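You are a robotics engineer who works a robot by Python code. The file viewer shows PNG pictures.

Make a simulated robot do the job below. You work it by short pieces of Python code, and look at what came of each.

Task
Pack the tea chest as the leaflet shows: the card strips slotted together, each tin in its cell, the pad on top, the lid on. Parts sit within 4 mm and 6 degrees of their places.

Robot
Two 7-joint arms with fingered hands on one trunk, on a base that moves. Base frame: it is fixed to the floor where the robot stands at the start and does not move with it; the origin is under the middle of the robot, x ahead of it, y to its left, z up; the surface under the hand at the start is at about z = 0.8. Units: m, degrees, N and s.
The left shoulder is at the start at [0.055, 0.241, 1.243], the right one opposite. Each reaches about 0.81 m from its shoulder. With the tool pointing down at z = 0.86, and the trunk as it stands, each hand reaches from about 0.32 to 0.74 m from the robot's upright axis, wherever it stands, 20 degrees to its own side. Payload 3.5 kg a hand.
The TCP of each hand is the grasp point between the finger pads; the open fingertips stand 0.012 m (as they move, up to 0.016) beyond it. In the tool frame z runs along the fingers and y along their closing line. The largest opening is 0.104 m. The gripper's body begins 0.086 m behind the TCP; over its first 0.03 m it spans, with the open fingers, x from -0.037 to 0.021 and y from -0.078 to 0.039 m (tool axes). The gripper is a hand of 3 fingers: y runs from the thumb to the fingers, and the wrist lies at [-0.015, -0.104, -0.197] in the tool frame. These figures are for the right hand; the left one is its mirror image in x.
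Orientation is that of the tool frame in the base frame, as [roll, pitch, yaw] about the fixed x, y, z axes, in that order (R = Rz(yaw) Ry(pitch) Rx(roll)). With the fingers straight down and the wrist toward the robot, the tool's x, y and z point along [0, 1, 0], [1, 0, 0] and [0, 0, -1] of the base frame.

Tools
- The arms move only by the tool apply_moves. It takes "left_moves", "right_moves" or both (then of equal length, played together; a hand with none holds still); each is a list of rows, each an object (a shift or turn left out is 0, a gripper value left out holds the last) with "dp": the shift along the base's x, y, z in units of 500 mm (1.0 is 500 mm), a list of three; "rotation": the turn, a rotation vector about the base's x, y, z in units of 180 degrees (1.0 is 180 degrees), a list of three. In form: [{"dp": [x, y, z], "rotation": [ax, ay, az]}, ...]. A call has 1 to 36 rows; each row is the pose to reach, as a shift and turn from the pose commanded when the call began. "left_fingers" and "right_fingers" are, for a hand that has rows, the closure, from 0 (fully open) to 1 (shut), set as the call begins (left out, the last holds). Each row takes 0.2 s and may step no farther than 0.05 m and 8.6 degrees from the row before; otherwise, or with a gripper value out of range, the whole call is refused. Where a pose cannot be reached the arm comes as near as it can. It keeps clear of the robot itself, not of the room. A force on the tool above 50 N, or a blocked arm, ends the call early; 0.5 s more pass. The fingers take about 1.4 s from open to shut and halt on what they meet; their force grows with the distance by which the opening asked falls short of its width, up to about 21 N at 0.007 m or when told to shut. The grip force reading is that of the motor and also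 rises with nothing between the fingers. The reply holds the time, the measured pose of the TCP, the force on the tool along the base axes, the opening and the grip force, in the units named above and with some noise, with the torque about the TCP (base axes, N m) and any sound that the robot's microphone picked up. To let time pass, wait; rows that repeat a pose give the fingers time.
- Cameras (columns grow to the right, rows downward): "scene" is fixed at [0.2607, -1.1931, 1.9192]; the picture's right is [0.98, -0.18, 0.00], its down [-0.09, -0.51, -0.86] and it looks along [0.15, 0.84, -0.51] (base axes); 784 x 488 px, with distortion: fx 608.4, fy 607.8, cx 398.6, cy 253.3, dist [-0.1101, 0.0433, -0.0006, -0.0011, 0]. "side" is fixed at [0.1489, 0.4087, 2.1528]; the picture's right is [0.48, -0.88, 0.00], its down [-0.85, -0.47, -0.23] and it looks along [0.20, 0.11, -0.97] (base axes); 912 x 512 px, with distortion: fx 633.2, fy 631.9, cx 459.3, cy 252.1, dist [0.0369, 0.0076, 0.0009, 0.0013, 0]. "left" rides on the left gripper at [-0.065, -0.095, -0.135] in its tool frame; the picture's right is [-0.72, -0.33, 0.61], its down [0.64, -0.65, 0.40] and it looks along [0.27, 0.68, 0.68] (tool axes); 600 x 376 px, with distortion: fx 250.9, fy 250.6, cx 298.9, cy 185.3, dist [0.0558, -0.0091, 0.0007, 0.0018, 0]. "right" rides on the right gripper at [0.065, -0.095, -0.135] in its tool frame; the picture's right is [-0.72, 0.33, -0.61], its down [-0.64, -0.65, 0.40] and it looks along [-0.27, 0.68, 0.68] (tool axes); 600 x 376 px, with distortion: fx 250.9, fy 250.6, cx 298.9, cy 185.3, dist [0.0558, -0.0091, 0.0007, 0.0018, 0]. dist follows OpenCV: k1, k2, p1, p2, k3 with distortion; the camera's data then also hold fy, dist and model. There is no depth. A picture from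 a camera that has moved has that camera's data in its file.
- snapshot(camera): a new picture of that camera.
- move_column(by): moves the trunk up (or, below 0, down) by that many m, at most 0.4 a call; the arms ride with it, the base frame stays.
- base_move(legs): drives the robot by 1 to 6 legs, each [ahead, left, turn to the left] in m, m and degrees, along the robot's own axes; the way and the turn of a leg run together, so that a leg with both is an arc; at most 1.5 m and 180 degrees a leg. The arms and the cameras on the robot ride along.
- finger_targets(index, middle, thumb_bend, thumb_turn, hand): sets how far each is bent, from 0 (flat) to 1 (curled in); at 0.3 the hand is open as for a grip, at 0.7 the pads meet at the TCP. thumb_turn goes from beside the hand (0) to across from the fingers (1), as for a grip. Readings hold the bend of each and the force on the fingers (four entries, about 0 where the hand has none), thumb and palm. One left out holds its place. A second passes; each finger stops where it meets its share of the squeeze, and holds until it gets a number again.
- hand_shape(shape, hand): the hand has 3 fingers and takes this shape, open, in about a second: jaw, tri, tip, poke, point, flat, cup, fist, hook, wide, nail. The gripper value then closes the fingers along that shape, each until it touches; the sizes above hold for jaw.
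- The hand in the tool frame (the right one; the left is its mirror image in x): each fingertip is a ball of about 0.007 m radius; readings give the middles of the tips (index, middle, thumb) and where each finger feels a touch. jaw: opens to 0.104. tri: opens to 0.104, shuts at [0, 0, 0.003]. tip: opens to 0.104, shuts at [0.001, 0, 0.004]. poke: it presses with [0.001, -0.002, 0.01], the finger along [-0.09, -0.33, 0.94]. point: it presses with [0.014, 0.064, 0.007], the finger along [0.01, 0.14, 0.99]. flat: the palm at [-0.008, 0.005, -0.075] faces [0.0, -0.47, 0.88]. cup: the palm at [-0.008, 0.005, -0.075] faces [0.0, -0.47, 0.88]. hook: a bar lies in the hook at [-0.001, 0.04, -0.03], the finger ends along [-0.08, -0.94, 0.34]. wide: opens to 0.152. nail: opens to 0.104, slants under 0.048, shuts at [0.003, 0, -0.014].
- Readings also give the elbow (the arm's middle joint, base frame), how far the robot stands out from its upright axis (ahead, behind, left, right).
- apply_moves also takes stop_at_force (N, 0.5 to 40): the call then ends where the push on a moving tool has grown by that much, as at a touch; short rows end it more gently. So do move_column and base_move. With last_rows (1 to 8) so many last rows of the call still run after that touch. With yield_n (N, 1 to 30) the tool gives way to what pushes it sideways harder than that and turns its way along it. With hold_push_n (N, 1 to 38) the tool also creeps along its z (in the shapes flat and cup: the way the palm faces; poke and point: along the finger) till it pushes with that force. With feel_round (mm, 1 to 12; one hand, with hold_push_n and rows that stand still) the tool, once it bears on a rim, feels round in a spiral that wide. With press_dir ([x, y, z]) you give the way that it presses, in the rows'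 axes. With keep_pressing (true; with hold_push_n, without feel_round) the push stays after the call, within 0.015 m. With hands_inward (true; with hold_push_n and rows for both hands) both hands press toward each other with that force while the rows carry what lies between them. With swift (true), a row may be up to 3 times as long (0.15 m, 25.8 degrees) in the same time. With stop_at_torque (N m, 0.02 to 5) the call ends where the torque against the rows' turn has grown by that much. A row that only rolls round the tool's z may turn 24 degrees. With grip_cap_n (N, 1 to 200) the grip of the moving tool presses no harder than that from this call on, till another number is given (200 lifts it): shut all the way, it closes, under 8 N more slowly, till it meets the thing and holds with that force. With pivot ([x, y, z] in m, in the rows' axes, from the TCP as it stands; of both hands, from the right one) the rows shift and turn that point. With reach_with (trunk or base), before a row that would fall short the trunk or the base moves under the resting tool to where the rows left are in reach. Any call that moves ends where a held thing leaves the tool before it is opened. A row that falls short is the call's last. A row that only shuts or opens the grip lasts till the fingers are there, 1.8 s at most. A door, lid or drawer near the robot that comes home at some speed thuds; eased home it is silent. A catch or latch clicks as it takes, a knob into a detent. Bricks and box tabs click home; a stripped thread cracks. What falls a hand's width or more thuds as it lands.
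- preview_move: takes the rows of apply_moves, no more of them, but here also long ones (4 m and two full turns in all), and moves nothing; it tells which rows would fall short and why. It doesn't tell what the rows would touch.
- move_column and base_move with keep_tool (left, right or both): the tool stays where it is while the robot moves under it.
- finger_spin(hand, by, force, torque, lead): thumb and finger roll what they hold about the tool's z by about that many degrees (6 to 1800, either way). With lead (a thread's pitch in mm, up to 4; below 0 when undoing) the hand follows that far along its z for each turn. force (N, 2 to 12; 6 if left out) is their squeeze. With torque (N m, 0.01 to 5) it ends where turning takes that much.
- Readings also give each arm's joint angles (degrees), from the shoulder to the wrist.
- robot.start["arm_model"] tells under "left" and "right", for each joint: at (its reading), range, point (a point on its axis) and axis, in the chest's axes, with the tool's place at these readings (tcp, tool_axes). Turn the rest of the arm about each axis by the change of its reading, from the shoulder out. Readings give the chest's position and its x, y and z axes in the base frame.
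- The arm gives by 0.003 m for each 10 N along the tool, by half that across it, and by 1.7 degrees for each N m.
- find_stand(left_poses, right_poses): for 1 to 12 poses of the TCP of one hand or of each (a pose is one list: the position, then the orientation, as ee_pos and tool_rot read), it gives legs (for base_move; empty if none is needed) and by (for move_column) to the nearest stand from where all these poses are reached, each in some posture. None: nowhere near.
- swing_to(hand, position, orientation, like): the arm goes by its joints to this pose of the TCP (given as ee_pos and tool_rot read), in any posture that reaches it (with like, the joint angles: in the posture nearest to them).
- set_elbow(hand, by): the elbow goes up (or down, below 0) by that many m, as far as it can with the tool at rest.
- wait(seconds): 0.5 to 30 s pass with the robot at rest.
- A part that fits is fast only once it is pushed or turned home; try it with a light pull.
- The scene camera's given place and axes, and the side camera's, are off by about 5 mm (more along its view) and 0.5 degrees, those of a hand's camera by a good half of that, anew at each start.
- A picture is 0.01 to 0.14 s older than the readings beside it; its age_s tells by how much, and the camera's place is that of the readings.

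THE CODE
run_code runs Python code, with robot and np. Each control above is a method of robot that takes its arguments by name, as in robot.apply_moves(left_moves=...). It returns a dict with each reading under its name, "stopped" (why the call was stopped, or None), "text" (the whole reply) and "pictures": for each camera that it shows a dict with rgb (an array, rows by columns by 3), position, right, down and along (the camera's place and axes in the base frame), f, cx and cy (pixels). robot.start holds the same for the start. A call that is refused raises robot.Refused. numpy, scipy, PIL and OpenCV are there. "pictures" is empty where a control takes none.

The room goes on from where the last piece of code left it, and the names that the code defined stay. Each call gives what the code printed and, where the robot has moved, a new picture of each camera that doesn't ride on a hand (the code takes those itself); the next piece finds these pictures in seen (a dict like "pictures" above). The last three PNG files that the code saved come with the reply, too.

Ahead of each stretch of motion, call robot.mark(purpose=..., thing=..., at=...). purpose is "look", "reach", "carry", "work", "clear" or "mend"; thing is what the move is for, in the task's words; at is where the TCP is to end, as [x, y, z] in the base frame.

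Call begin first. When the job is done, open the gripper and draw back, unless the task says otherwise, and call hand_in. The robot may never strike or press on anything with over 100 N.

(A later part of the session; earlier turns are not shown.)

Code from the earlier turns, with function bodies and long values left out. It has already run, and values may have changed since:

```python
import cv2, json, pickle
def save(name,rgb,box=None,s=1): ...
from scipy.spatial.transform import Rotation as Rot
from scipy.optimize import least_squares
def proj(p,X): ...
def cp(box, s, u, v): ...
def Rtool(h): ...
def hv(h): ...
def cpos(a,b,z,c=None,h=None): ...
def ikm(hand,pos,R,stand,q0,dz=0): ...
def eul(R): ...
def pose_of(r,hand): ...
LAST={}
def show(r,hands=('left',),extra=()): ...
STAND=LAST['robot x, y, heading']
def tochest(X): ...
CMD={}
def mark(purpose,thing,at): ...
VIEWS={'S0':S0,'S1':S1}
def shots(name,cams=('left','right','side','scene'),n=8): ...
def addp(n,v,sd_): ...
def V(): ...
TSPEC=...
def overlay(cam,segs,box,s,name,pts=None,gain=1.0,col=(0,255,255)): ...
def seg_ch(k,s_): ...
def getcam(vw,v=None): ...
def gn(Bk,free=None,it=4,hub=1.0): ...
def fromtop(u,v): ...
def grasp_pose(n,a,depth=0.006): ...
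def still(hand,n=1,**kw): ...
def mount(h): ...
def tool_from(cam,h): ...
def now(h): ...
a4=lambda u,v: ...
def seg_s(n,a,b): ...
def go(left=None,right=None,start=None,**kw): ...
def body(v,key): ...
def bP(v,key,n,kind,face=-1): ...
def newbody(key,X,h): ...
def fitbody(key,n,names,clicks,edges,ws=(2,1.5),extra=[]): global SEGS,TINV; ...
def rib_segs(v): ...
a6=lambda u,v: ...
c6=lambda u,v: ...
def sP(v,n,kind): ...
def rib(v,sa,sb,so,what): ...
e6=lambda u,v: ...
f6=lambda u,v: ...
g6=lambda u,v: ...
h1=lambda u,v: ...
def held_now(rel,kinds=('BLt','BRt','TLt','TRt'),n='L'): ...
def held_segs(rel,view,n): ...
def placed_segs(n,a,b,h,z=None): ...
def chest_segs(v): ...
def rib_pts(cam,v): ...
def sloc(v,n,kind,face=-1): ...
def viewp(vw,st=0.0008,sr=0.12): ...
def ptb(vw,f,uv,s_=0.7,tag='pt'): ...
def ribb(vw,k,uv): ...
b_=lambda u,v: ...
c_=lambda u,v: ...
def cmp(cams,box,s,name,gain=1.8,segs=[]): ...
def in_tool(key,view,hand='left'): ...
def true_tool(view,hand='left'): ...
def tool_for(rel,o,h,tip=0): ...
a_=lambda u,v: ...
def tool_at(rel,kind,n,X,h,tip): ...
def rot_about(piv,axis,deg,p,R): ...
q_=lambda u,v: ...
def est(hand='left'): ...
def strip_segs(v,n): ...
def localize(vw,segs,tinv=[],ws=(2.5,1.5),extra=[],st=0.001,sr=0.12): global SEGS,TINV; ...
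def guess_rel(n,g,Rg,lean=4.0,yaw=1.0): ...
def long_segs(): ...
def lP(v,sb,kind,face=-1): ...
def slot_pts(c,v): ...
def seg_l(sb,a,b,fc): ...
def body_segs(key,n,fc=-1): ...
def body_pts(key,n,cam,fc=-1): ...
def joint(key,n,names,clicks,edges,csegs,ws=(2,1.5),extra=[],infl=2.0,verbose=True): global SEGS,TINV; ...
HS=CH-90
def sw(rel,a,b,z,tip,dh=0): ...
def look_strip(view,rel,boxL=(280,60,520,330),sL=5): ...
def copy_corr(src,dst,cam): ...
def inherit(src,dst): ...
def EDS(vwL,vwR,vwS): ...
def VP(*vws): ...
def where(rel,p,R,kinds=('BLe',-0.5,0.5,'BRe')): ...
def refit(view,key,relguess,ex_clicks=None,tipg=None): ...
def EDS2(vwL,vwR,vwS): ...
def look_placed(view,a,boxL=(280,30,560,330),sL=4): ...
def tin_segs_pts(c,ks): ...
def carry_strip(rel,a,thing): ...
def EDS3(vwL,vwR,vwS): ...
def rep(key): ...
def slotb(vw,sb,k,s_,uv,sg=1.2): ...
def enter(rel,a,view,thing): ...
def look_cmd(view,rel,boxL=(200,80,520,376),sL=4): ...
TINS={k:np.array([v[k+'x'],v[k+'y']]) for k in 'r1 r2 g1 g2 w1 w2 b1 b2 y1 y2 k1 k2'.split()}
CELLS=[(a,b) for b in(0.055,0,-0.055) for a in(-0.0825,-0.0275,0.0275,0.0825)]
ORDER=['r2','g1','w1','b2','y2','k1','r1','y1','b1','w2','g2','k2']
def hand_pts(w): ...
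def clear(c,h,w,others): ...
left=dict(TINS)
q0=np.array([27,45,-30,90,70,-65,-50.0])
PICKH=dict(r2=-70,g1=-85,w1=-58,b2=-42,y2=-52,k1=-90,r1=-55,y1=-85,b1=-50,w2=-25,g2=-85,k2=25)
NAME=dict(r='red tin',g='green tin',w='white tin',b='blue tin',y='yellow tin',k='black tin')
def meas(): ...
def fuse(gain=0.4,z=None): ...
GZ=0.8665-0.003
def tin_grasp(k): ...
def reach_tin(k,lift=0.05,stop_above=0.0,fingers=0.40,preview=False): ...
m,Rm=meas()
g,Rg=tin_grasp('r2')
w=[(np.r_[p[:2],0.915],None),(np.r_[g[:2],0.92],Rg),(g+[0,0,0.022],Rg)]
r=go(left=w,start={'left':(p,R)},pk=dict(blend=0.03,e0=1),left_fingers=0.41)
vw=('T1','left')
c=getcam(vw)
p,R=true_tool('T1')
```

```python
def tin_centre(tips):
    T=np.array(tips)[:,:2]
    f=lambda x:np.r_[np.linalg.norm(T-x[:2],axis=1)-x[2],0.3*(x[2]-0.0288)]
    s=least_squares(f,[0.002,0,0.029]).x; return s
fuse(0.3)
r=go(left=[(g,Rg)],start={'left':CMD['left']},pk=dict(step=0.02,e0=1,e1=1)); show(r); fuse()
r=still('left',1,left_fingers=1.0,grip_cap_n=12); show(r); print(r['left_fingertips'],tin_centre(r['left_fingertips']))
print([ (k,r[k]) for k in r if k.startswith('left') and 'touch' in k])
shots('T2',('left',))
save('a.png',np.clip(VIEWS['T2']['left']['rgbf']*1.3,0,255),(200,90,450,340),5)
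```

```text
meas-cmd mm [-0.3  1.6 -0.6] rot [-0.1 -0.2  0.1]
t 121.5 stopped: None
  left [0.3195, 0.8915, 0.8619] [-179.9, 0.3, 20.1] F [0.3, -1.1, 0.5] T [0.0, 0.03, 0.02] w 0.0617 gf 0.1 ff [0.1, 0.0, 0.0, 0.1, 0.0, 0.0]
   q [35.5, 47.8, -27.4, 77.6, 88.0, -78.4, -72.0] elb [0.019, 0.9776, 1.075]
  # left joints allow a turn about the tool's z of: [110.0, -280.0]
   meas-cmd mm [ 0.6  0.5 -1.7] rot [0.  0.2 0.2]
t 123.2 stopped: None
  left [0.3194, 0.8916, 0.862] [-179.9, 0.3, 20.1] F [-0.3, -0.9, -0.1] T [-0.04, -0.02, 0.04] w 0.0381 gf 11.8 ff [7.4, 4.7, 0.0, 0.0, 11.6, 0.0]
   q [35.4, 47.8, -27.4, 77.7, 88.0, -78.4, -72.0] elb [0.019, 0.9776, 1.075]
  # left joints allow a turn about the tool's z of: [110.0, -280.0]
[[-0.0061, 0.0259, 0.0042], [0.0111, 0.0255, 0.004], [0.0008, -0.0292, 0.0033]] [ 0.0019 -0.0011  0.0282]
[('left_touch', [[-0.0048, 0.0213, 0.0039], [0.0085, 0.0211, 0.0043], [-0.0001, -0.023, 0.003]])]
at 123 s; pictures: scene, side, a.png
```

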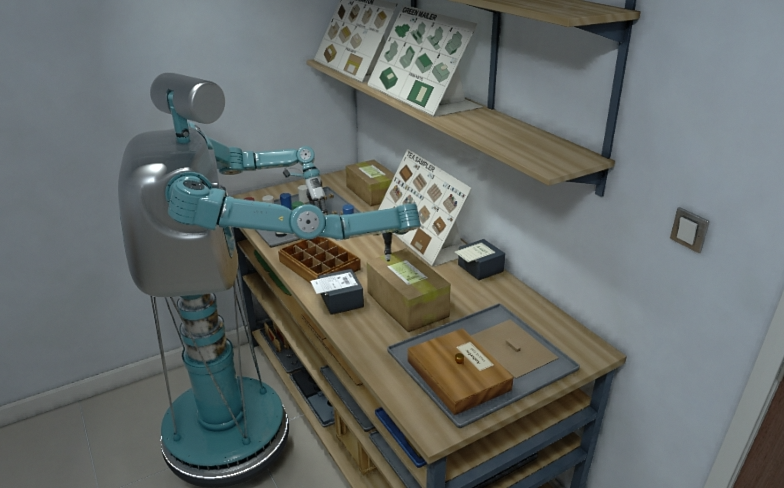

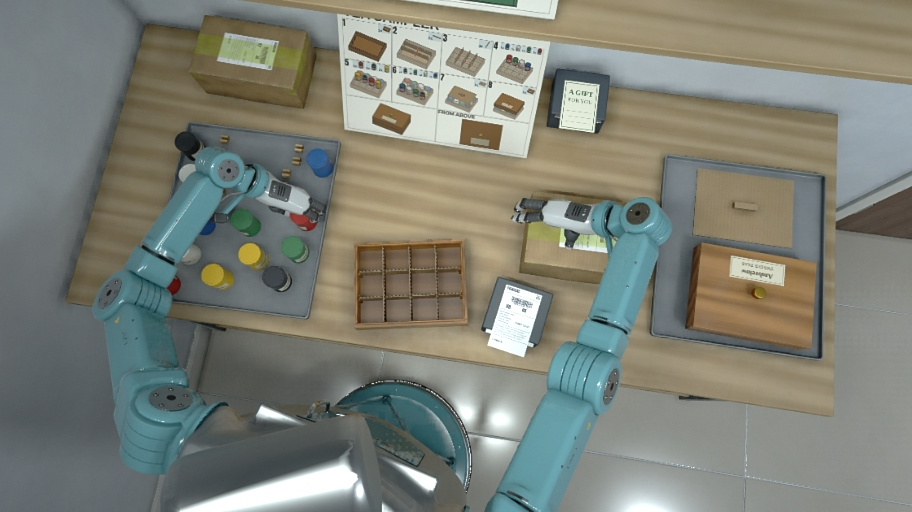

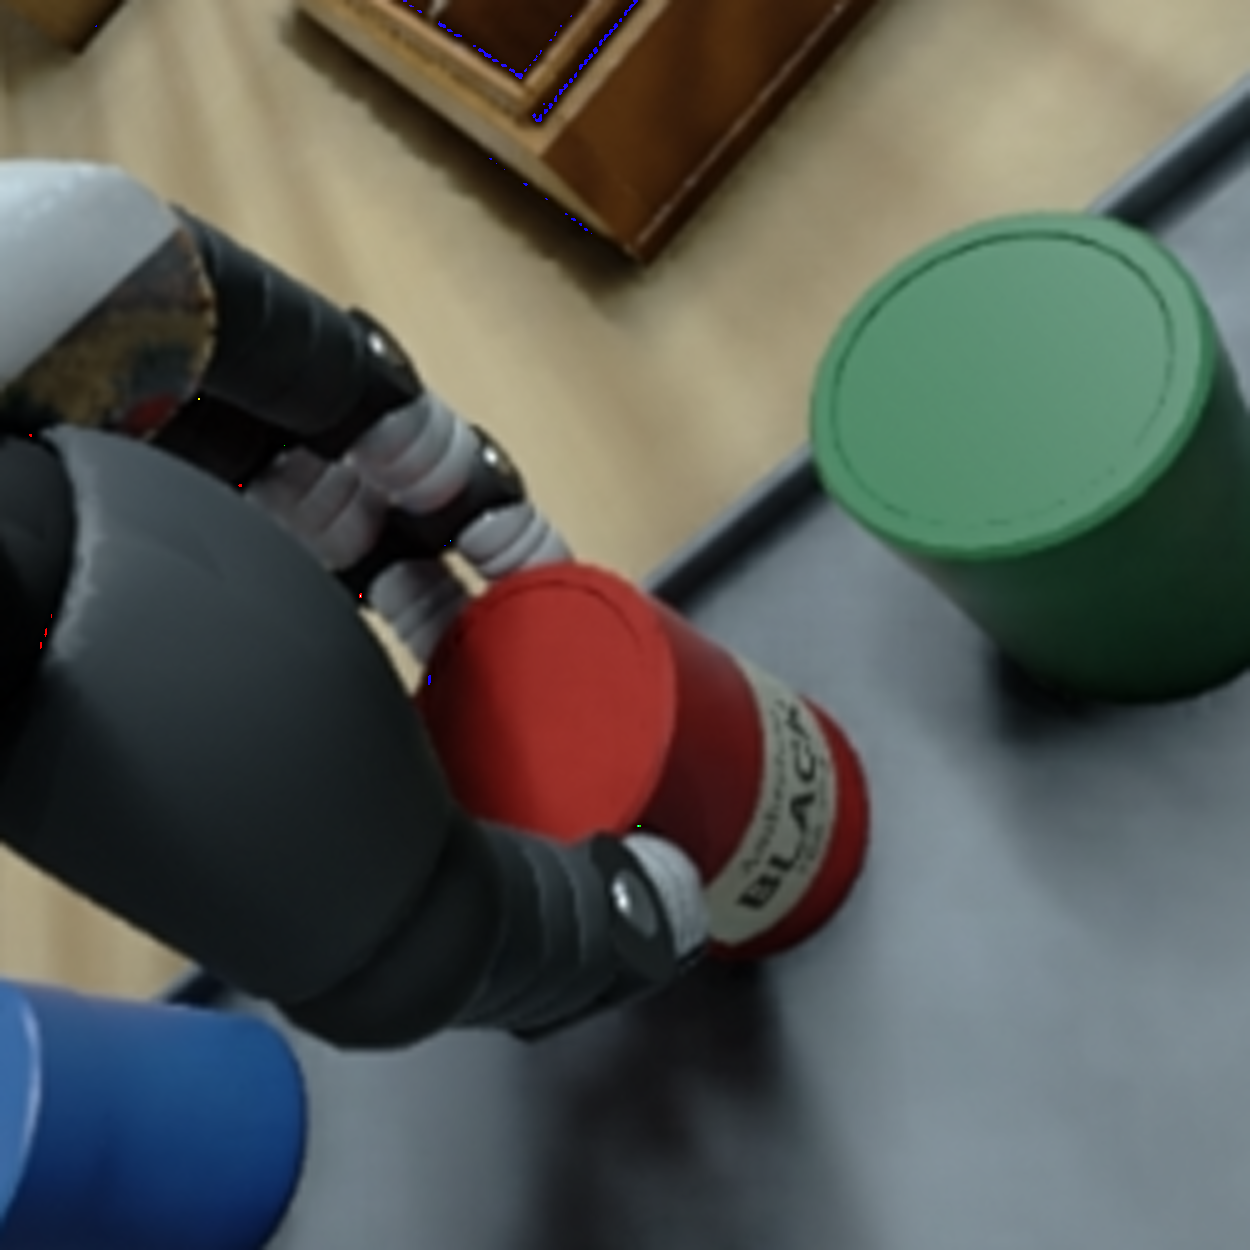

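```python
HELD={}
def grip_info(r):
    c1=tin_centre(r['left_fingertips'])[:2]
    T=np.array([t for t in r['left_touch'] if t is not None and len(t)==3])
    if len(T)==3:
        c2=least_squares(lambda x:np.r_[np.linalg.norm(T[:,:2]-x[:2],axis=1)-x[2],0.3*(x[2]-0.0225)],[0.002,0,0.0225]).x[:2]; c1=(c1+c2)/2
    m,_=meas(); HELD.update(c=c1,dz=(m[2]+CMD['left'][0][2])/2-0.8054); print('   tin in tool',c1.round(4),round(HELD['dz'],4),'touches',len(T))
def tin_tool(i,zb):
    a,b=CELLS[i]; h=-90 if i%4==0 else -106
    X=cpos(a+0.0003,b,zb+HELD['dz'])-hv(h+90)*HELD['c'][0]-hv(h)*HELD['c'][1]; return X,Rtool(h)
def carry_tin(i,k,preview=False):
    p,R=CMD['left']; ph,Rh=tin_tool(i,0.8635)
    w=[(np.r_[p[:2],p[2]+0.04],None),(np.r_[p[:2],0.957],None),(np.r_[ph[:2],0.962],Rh),(ph,Rh)]
    if preview: return go(left=w,start={'left':(p,R)},pk=dict(blend=0.03),preview=True)
    mark('carry',NAME[k[0]],tin_tool(i,0.8117)[0])
    return go(left=w,start={'left':(p,R)},pk=dict(blend=0.03))
def ring(X,Rm,dz,r_=0.0225,n=24):
    t=np.linspace(0,2*np.pi,n,endpoint=False); return X+(np.c_[r_*np.cos(t),r_*np.sin(t),np.full(n,dz)])@Rm.T
def grid_segs(): return long_segs()[0:1]+long_segs()[4:5]+[placed_segs('S',a,0,HS)[0] for a in(-0.0548,0.0003,0.0553)]
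def look_tin(view,i,m,Rm):
    v=V(); X=m+Rm@np.r_[HELD['c'],0]; P=np.vstack([ring(X,Rm,HELD['dz']),ring(X,Rm,HELD['dz']-0.061)])
    print('   tin bottom - cell (a,b,z) mm',((tochest(X+Rm@[0,0,HELD['dz']])-np.r_[CELLS[i],0.8117])*1000).round(1))
    for cam,box,s,nm_ in(('left',(220,100,480,340),4,'a.png'),('right',(50,0,260,200),5,'b.png')):
        c=getcam((view,cam)); overlay(c,grid_segs()+chest_segs(v)[:4],box,s,nm_,gain=1.5,pts=proj(c,P))
grip_info(r)
carry_tin(0,'r2',preview=True)
r=carry_tin(0,'r2'); show(r); m,Rm=fuse()
shots('T3',('left','right')); localize(('T3','right'),[(seg_ch('ot','R'),0.05,0.95),(seg_ch('ot','B'),0.4,0.95),(seg_ch('ot','F'),0.03,0.97)])
look_tin('T3',0,m,Rm)
```

```text
tin in tool [ 0.0017 -0.0008] 0.057 touches 3
10 rows every row is in reach
left fingertips at the last pose, as now bent (base frame): [[0.303, 0.691, 0.916], [0.32, 0.692, 0.916], [0.309, 0.746, 0.917]]
t 125.7 stopped: None
  left [0.3101, 0.7159, 0.9208] [-179.8, 0.0, 0.2] F [0.0, 0.1, -0.9] T [-0.02, -0.01, -0.01] w 0.0372 gf 8.6 ff [2.2, 5.4, 0.0, 0.0, 7.7, 0.0]
   q [44.3, 35.7, -38.1, 96.0, 82.6, -86.9, -57.7] elb [0.0758, 0.9325, 1.0608]
  # left joints allow a turn about the tool's z of: [140.0, -130.0]
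   meas-cmd mm [ 1.7 -1.   0.3] rot [0.1 0.  0.1]
('T3', 'right') corr [1.53, 0.08, -0.56, 0.06, -1.58, 0.03] res [0.03, -0.78, 0.12]
   tin bottom - cell (a,b,z) mm [ 1.9  1.  52.1]
at 126 s; pictures: scene, side, a.png, b.png
```

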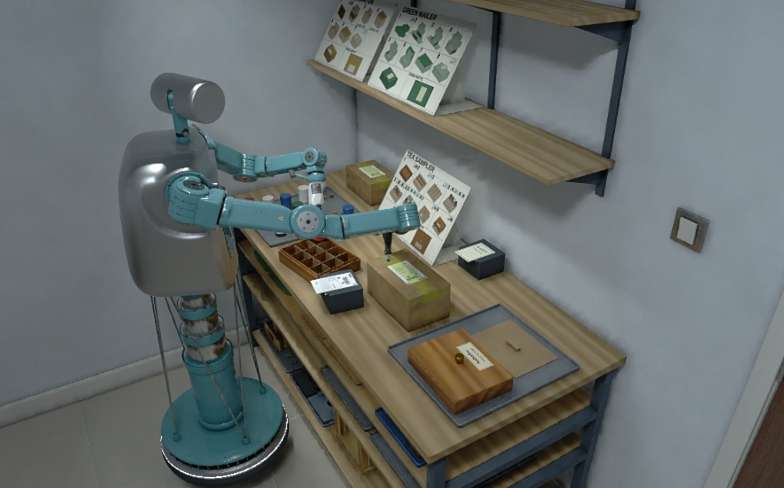

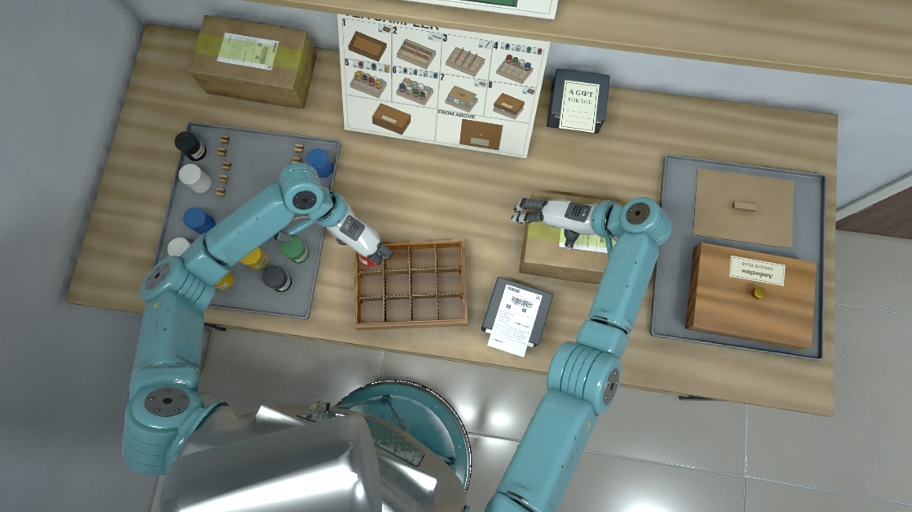

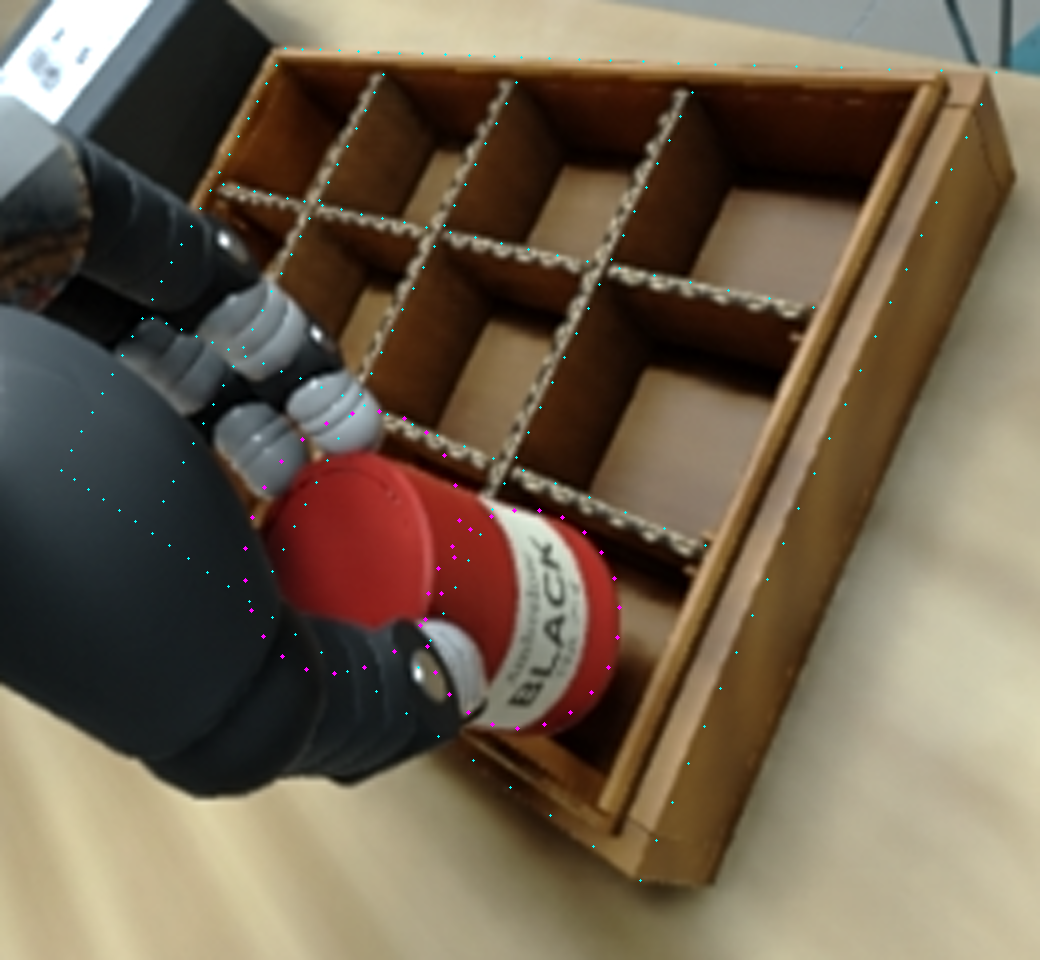

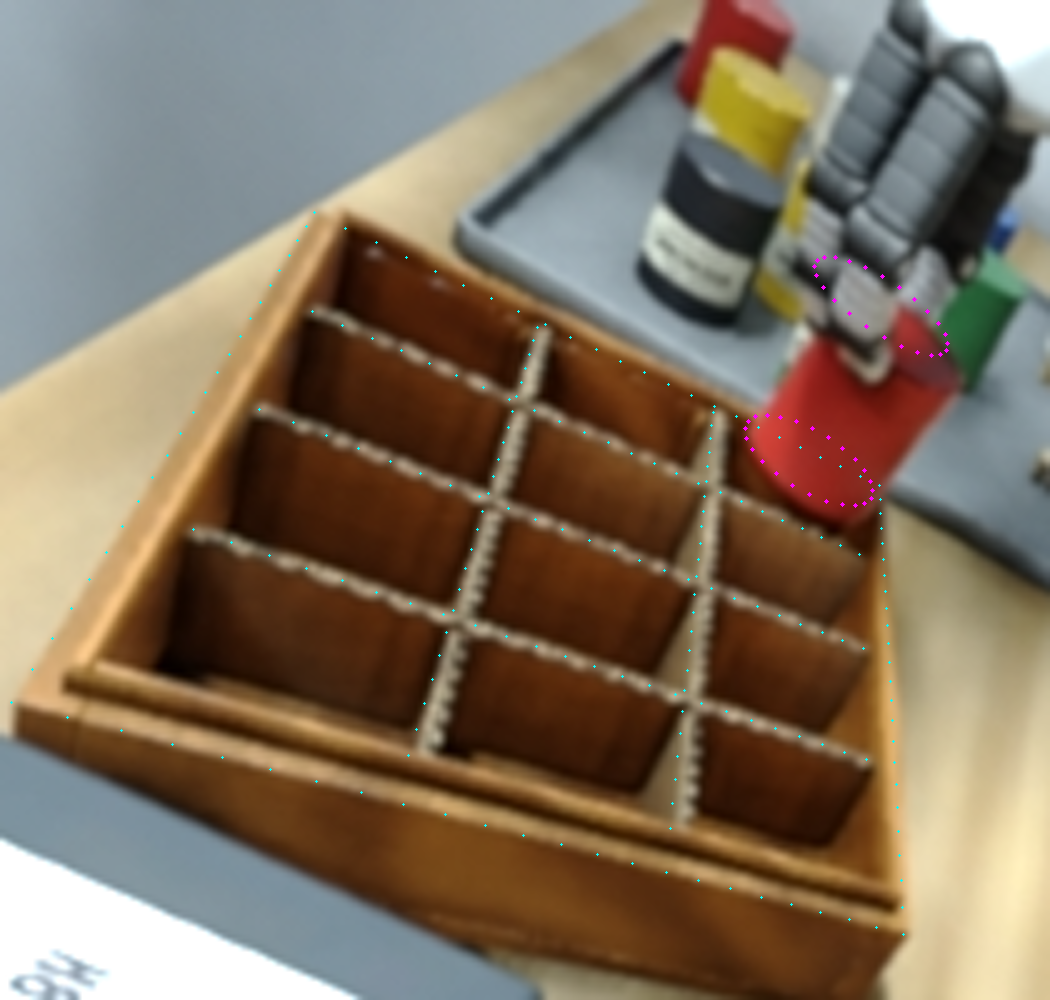

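```python
print(r['left_fingertips'],r['left_touch'],r['left_bend'])
def cyl_pts(v,key,cam,spec,H=0.0611):
    o=np.array([v[key+'X'],v[key+'Y'],v[key+'Z']]); Rb=cv2.Rodrigues(np.radians([v[key+'Rx'],v[key+'Ry'],0.]))[0]
    cpos_=Rb.T@(cam['position']-o); d=-cpos_[:2]; D=np.linalg.norm(d); a0=np.arctan2(d[1],d[0]); ta=np.arccos(-min(0.0227/D,0.99))
    kind,t=spec[:,0],spec[:,1]
    ang=np.where(kind==0,a0+t*ta,np.where(kind==1,a0+np.pi+t*(np.pi-ta),np.where(kind==2,a0+ta,np.where(kind==3,a0-ta,a0+np.pi+t*(np.pi-ta)))))
    z=np.where((kind==0)|(kind==4),H,np.where(kind==1,0,t*H)); r_=np.where((kind==0)|(kind==4),v['tin_r'],v['tin_rb'])
    return o+np.c_[r_*np.cos(ang),r_*np.sin(ang),z]@Rb.T
print(TSPEC.T)
localize(('T3','left'),[(seg_ch('ot','F'),0.1,0.9),(seg_ch('ot','L'),0.05,0.95),(seg_ch('ob','L'),0.05,0.95)])
S=VIEWS['T3']
def save2(name,cam,box,s,gain=1.4): overlay(cam,[],box,s,name,gain=gain)
save2('a.png',getcam(('T3','left')),(260,180,400,310),9)
save2('b.png',getcam(('T3','right')),(180,30,260,120),13)
```

```text
[[-0.0063, 0.022, 0.0037], [0.0112, 0.0265, 0.004], [-0.001, -0.0278, 0.003]] [[-0.0032, 0.0157, 0.0039], [0.0115, 0.0209, 0.0039], [0.0009, -0.0214, 0.0031]] [0.59, 0.55, 0.55, 1.0]
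[[ 0.      0.      0.      0.      0.      0.      0.      0.      0.      0.      0.      0.      0.      0.      0.      0.      1.      1.
   1.      1.      1.      1.      1.      1.      2.      2.      2.      3.      3.      3.    ]
 [-0.95   -0.8233 -0.6967 -0.57   -0.4433 -0.3167 -0.19   -0.0633  0.0633  0.19    0.3167  0.4433  0.57    0.6967  0.8233  0.95   -0.8    -0.5714
  -0.3429 -0.1143  0.1143  0.3429  0.5714  0.8     0.15    0.425   0.7     0.15    0.425   0.7   ]]
('T3', 'left') corr [1.7, 0.17, -1.21, 0.01, -0.8, 0.01] res [0.1, -0.29, 0.27]
at 126 s; pictures: a.png, b.png
```

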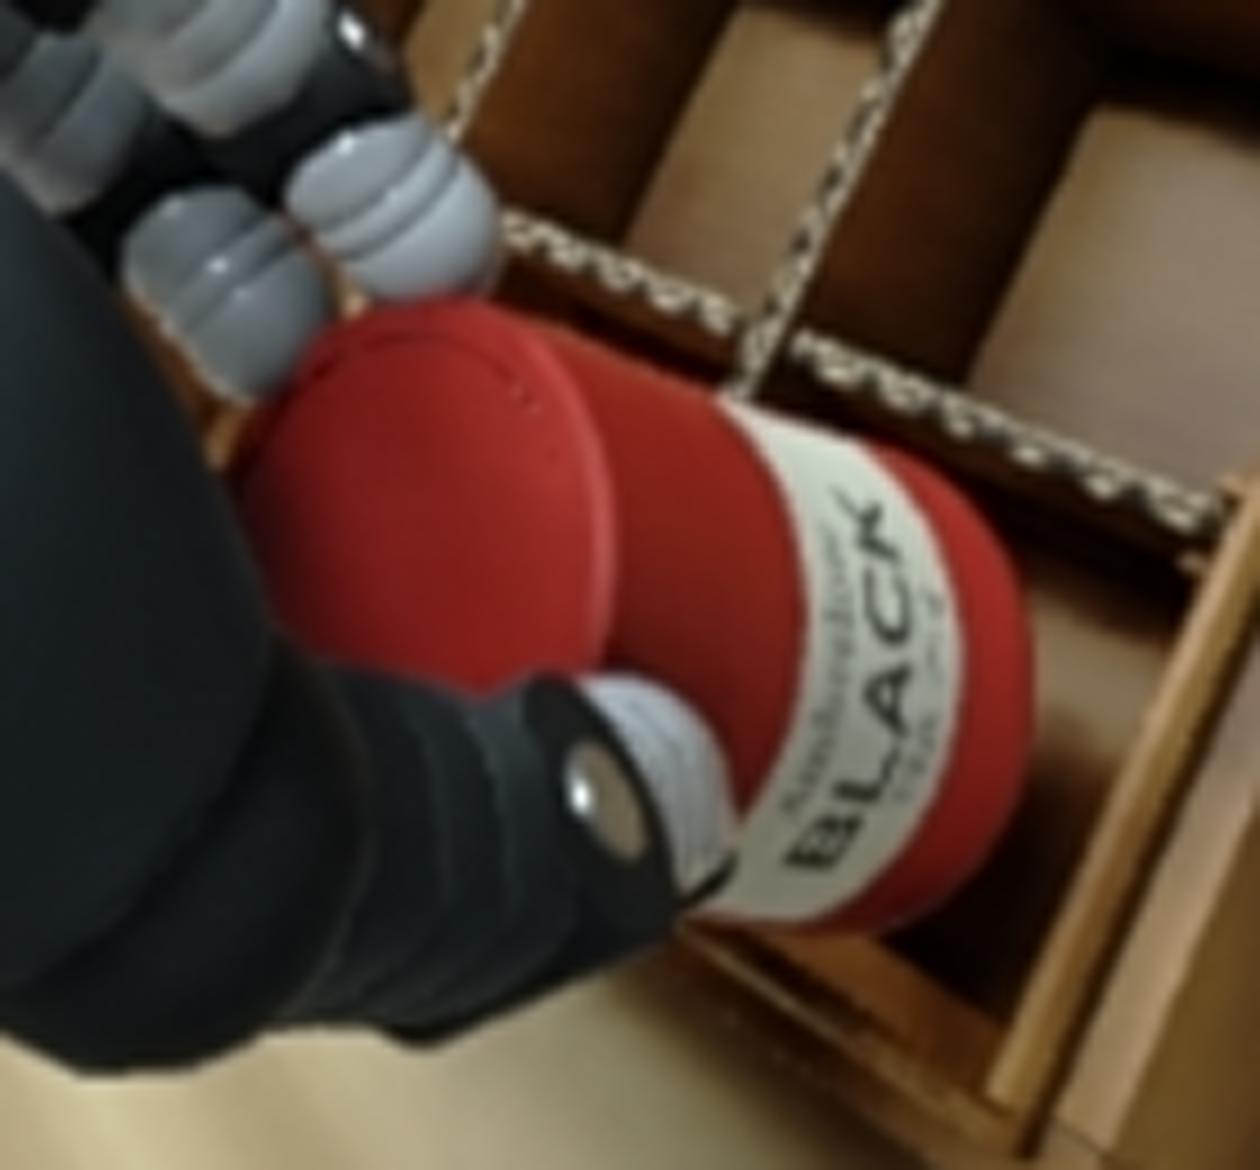

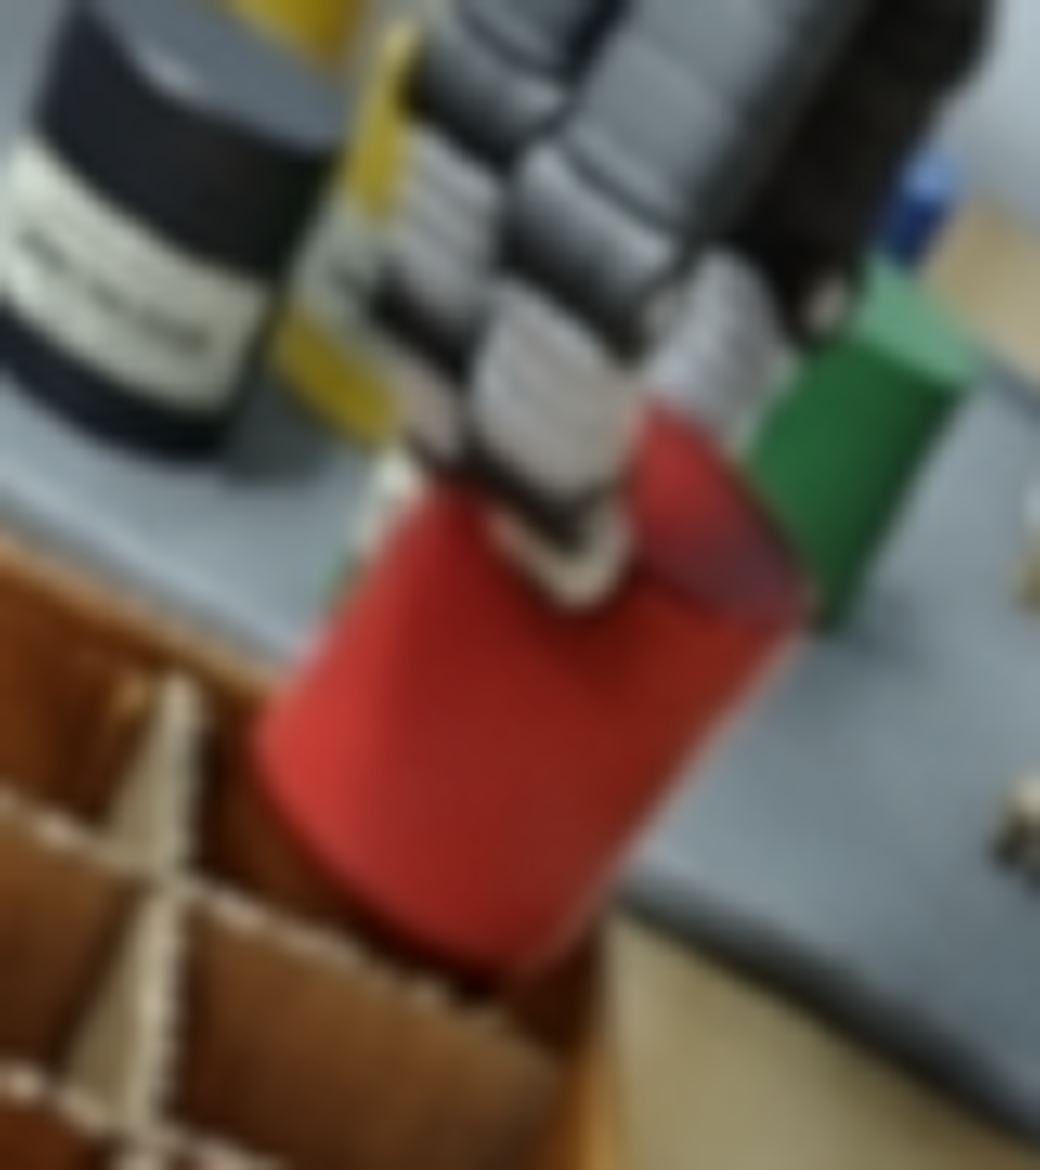

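```python
def fit_tin(key,X0,clicks,tilt=(0,0)):
    for k,x in zip('XYZ',X0): addp(key+k,x,0.01)
    addp(key+'Rx',tilt[0],10); addp(key+'Ry',tilt[1],10); nm=[key+k for k in('X','Y','Z','Rx','Ry')]
    def blk(vw,kind,uv):
        t=np.linspace(-1,1,81) if kind in(0,1,4) else np.linspace(0,1,41); sp=np.c_[np.full(len(t),kind),t]
        def f(v):
            c=getcam(vw,v); P=proj(c,cyl_pts(v,key,c,sp)); out=[]
            for u in uv:
                j=min(np.argmin(np.linalg.norm(P-u,axis=1)),len(P)-2); d=P[j+1]-P[j]; d/=np.linalg.norm(d); out.append(np.cross(d,np.array(u)-P[j])/0.6)
            return np.array(out)
        return f,(vw,kind)
    B=[blk(*c) for c in clicks]; sd_,_=gn(B,nm,it=8,hub=2); v=V()
    print([(t[0][1],t[1],f(v).round(1).tolist()) for f,t in B]); print({k:(round(v[k],4),round(sd_[k],4)) for k in nm})
    o=np.array([v[key+k] for k in 'XYZ']); Rb=cv2.Rodrigues(np.radians([v[key+'Rx'],v[key+'Ry'],0.]))[0]; return o,Rb
L_=lambda *P:[cp((260,180),9,*p) for p in P]; R_=lambda *P:[cp((180,30),13,*p) for p in P]
vl=('T3','left'); vr=('T3','right')
X0=m+Rm@np.r_[0.003,0,0.058]
addp('t_X',X0[0],1);addp('t_Y',X0[1],1);addp('t_Z',X0[2],1);addp('t_Rx',0,1);addp('t_Ry',0,1)
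v=V(); 
for vw in(vl,vr):
    c=getcam(vw); print(proj(c,cyl_pts(v,'t_',c,np.array([[2,.5],[3,.5]]))))
print(L_((600,345)),R_((400,520)))
```

```text
[[319.7362 276.6345]
 [340.6185 222.167 ]]
[[205.8499  70.2026]
 [231.0389  85.728 ]]
[(326.22222222222223, 217.88888888888889)] [(210.30769230769232, 69.53846153846155)]
at 126 s; pictures: none, as the robot has not moved
```

```python
cl=[(vl,0,L_((330,332),(400,303),(460,298))),(vl,3,L_((600,345),(700,392))),(vl,1,L_((900,455),(1000,540),(1033,680),(1000,810),(930,900),(850,935))),(vl,4,L_((600,450),(618,560),(610,650))),
    (vr,2,R_((400,520),(330,625))),(vr,1,R_((265,770),(330,870),(420,940),(500,972))),(vr,3,R_((640,840),(730,720))),(vr,0,R_((805,585),(760,500),(690,425)))]
o,Rb=fit_tin('tA',X0,cl)
print('bottom',tochest(o)-np.r_[CELLS[0],0],'top',tochest(o+Rb@[0,0,0.061])-np.r_[CELLS[0],0])
pt,Rt=true_tool('T3'); print('tool',tochest(pt),tochest(m)); print('in tool bottom',Rt.T@(o-pt),'top',Rt.T@(o+Rb@[0,0,0.061]-pt))
```

```text
[('left', 0, [-0.6, -0.3, 1.0]), ('left', 3, [2.6, 0.4]), ('left', 1, [1.6, 2.2, 0.5, -0.9, -0.2, 0.6]), ('left', 4, [0.1, 0.1, 0.1]), ('right', 2, [3.6, 3.2]), ('right', 1, [-2.3, -0.5, 0.8, 2.2]), ('right', 3, [2.9, 3.3]), ('right', 0, [1.5, 0.8, 0.7])]
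{'tAX': (0.3117, np.float64(0.0003)), 'tAY': (0.7184, np.float64(0.0003)), 'tAZ': (0.8594, np.float64(0.0004)), 'tARx': (-1.872, np.float64(0.4413)), 'tARy': (6.8117, np.float64(0.381))}
bottom [ 0.0013 -0.0001  0.8594] top [0.0034 0.0071 0.9199]
tool [-0.0814  0.0523  0.9207] [-0.0807  0.0541  0.9208]
in tool bottom [ 0.0024 -0.0011  0.0613] top [ 0.0096 -0.0031  0.0008]
at 126 s; pictures: none, as the robot has not moved
```

```python
bot=np.array([0.0024,-0.0011,0.0613]); topc=np.array([0.0098,-0.0022,0.0006])
ax=(bot-topc)/np.linalg.norm(bot-topc)
def upright(R,ax):
    d=R@ax; n=np.cross(d,[0,0,-1]); return Rot.from_rotvec(n/np.linalg.norm(n)*np.arcsin(np.linalg.norm(n))).as_matrix()@R
p,R=CMD['left']; Ru=upright(R,ax)
Rh_=Rot.from_rotvec(Rot.from_matrix(Ru@R.T).as_rotvec()*0.6).as_matrix()@R
a,b=CELLS[0]
w=[(cpos(a+0.0003,b,0.8565)-Rh_@bot,Rh_),(cpos(a+0.0003,b,0.851)-Ru@bot,Ru),(cpos(a+0.0003,b,0.8117-0.002)-Ru@bot,Ru)]
print(tochest(p+R@bot)); print([(x.round(4),np.round(eul(y),1)) for x,y in w])
mark('carry','red tin',w[-1][0])
r=go(left=w,start={'left':(p,R)},pk=dict(step=0.006,astep=2.5,blend=0.002,e0=1,e1=1),stop_at_force=4); show(r); print(r['left_fingertips'],r['left_touch'])
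shots('T4',('left','right'))
save2('a.png',getcam(('T4','left')),(220,100,480,340),4); save2('b.png',getcam(('T4','right')),(130,30,260,150),8)
```

```text
[-0.0815  0.0562  0.8593]
[(array([0.3044, 0.7175, 0.9174]), array([-179.4,   -4.2,    0. ])), (array([0.3014, 0.717 , 0.9115]), array([-179. ,   -6.9,   -0. ])), (array([0.3014, 0.717 , 0.8702]), array([-179. ,   -6.9,   -0. ]))]
t 128.8 stopped: stopped in row 11 (left hand): the force on the tool changed by as much as was asked; the commanded pose now lies on the row's line, as far along as the tool got
  left [0.2998, 0.7154, 0.8717] [-178.9, -6.8, 0.1] F [0.5, 0.3, 0.2] T [0.0, 0.01, 0.01] w 0.0354 gf 9.9 ff [2.8, 6.5, 0.0, 0.0, 9.2, 0.0]
   q [35.7, 38.2, -38.6, 100.8, 76.0, -77.0, -62.5] elb [0.0415, 0.9376, 1.0401]
  # left joints allow a turn about the tool's z of: [160.0, -140.0]
  # stopped in row 11 (left hand): the force on the tool changed by as much as was asked; the commanded pose now lies on the row's line, as far along as the tool got
[[-0.0064, 0.0213, 0.0033], [0.0112, 0.0265, 0.004], [0.0001, -0.027, 0.0029]] [[-0.0034, 0.0176, 0.0047], [0.0109, 0.0212, 0.0043], [0.0008, -0.0221, 0.0026]]
at 129 s; pictures: scene, side, a.png, b.png
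```

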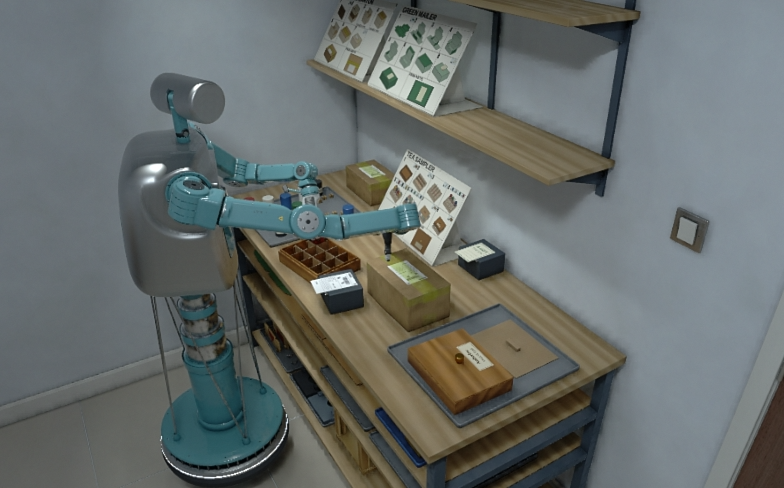

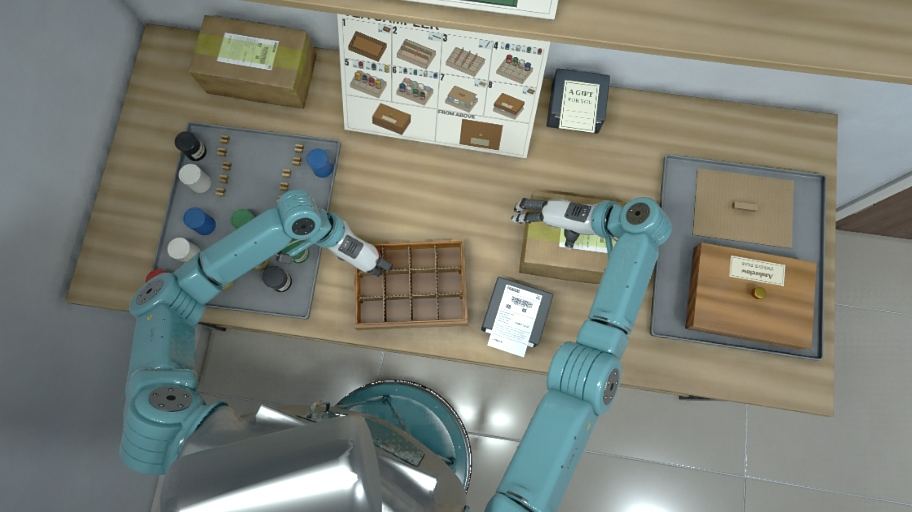

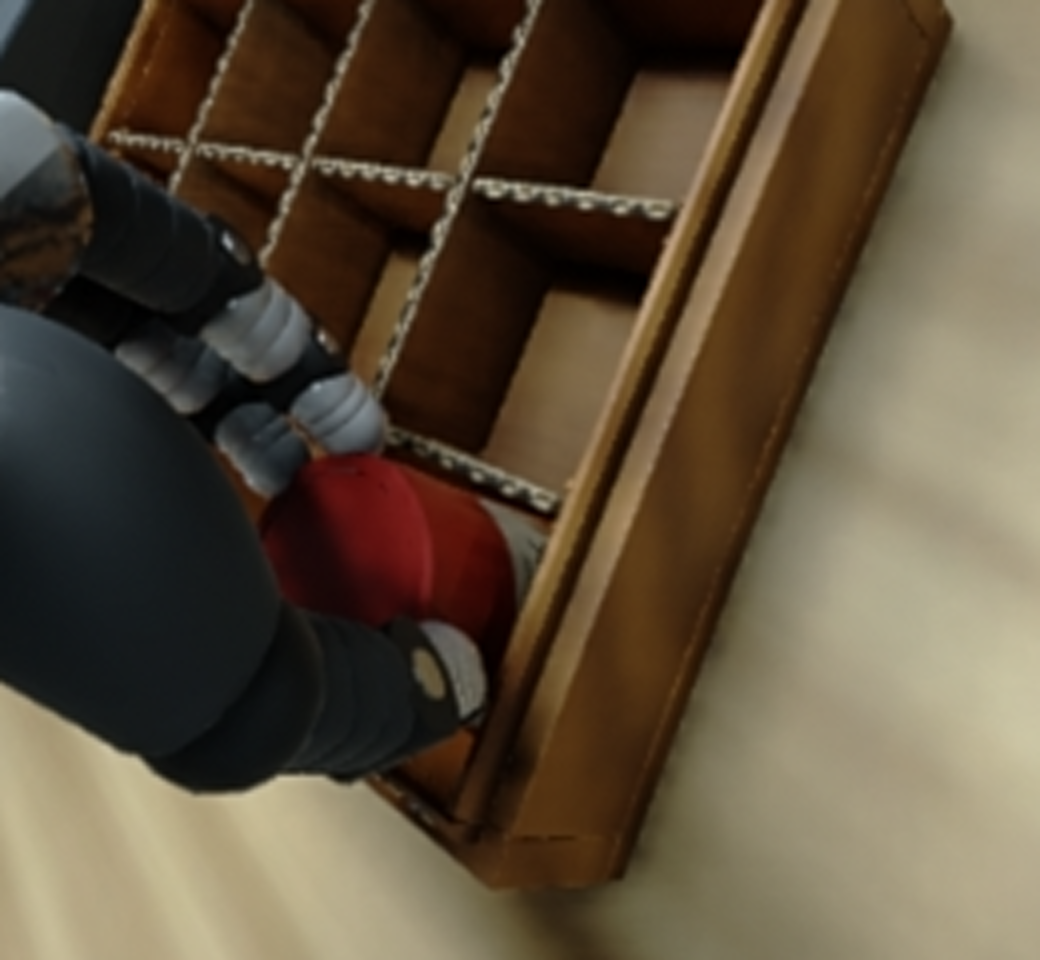

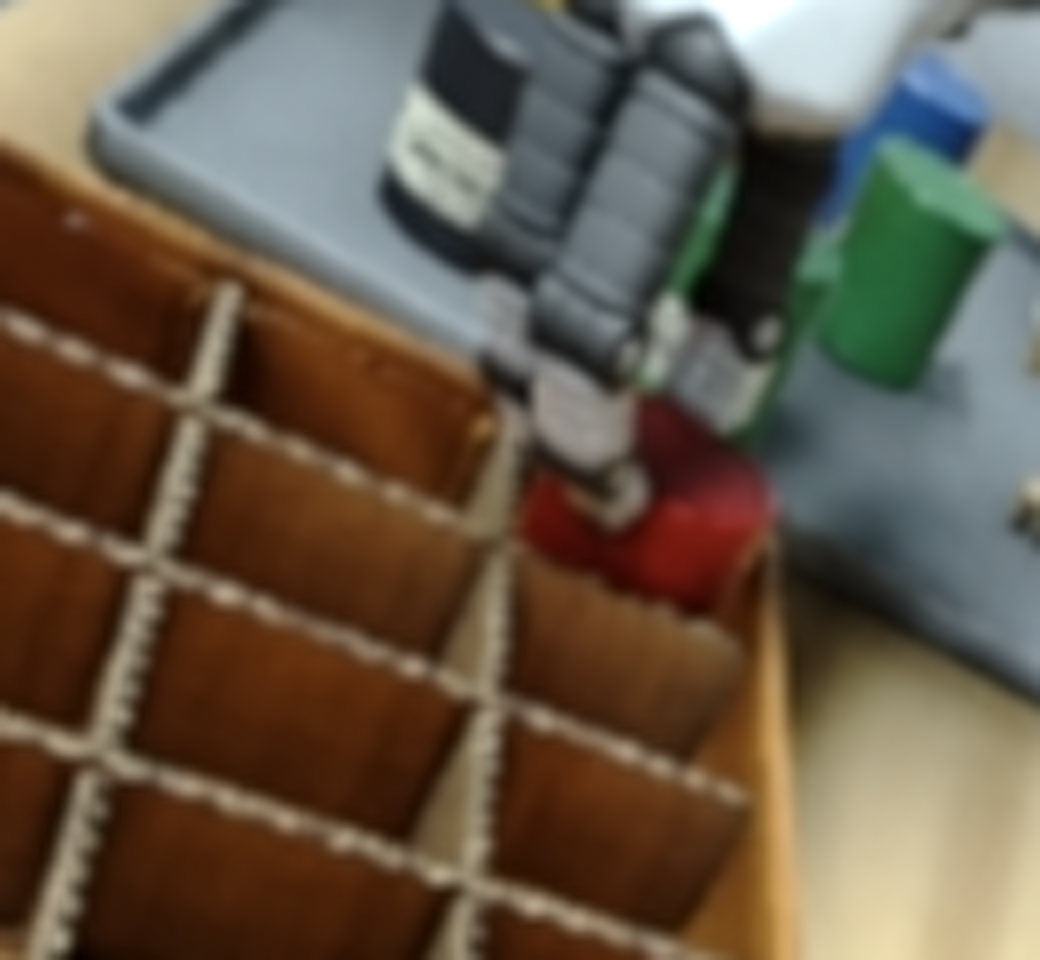

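```python
def release(thing,stopped):
    mark('clear',thing,CMD['left'][0]+[0,0,0.05])
    r=still('left',1,left_fingers=0.41)
    m,Rm=meas(); c,Rc_=CMD['left']
    print('   released; meas-cmd',((m-c)*1000).round(1),'F',r['left_ft_force'],'w',r['left_grip_width'],'t',r['time_s'])
    CMD['left']=(np.r_[c[:2]+0.3*(m-c)[:2],m[2] if stopped else c[2]],Rc_); return r
r=release('red tin',True)
GZ=0.8665-0.0052
reach_tin('g1',preview=True)
r=reach_tin('g1',fingers=0.41); show(r); fuse()
shots('T5',('left','right'))
save2('a.png',getcam(('T5','left')),(200,60,500,340),4); save2('b.png',getcam(('T5','right')),(130,0,290,150),7)
```

```text
released; meas-cmd [-0.7 -0.7  2.7] F [-1.0, -0.6, -0.9] w 0.0621 t 130.1
9 rows every row is in reach
left fingertips at the last pose, as now bent (base frame): [[0.246, 0.832, 0.857], [0.263, 0.833, 0.857], [0.245, 0.909, 0.858]]
t 132.4 stopped: None
  left [0.249, 0.8705, 0.86] [179.9, -0.2, 4.7] F [0.8, 0.0, -0.1] T [-0.01, 0.0, 0.0] w 0.0625 gf 0.0 ff [0.0, 0.0, 0.1, 0.0, 0.0, 0.0]
   q [25.5, 54.8, -26.6, 91.6, 93.5, -80.5, -79.7] elb [-0.0221, 0.9951, 1.0778]
  # left joints allow a turn about the tool's z of: [130.0, -190.0]
   meas-cmd mm [-0.5  0.2 -1.9] rot [ 0.  -0.1 -0.3]
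at 132 s; pictures: scene, side, a.png, b.png
```

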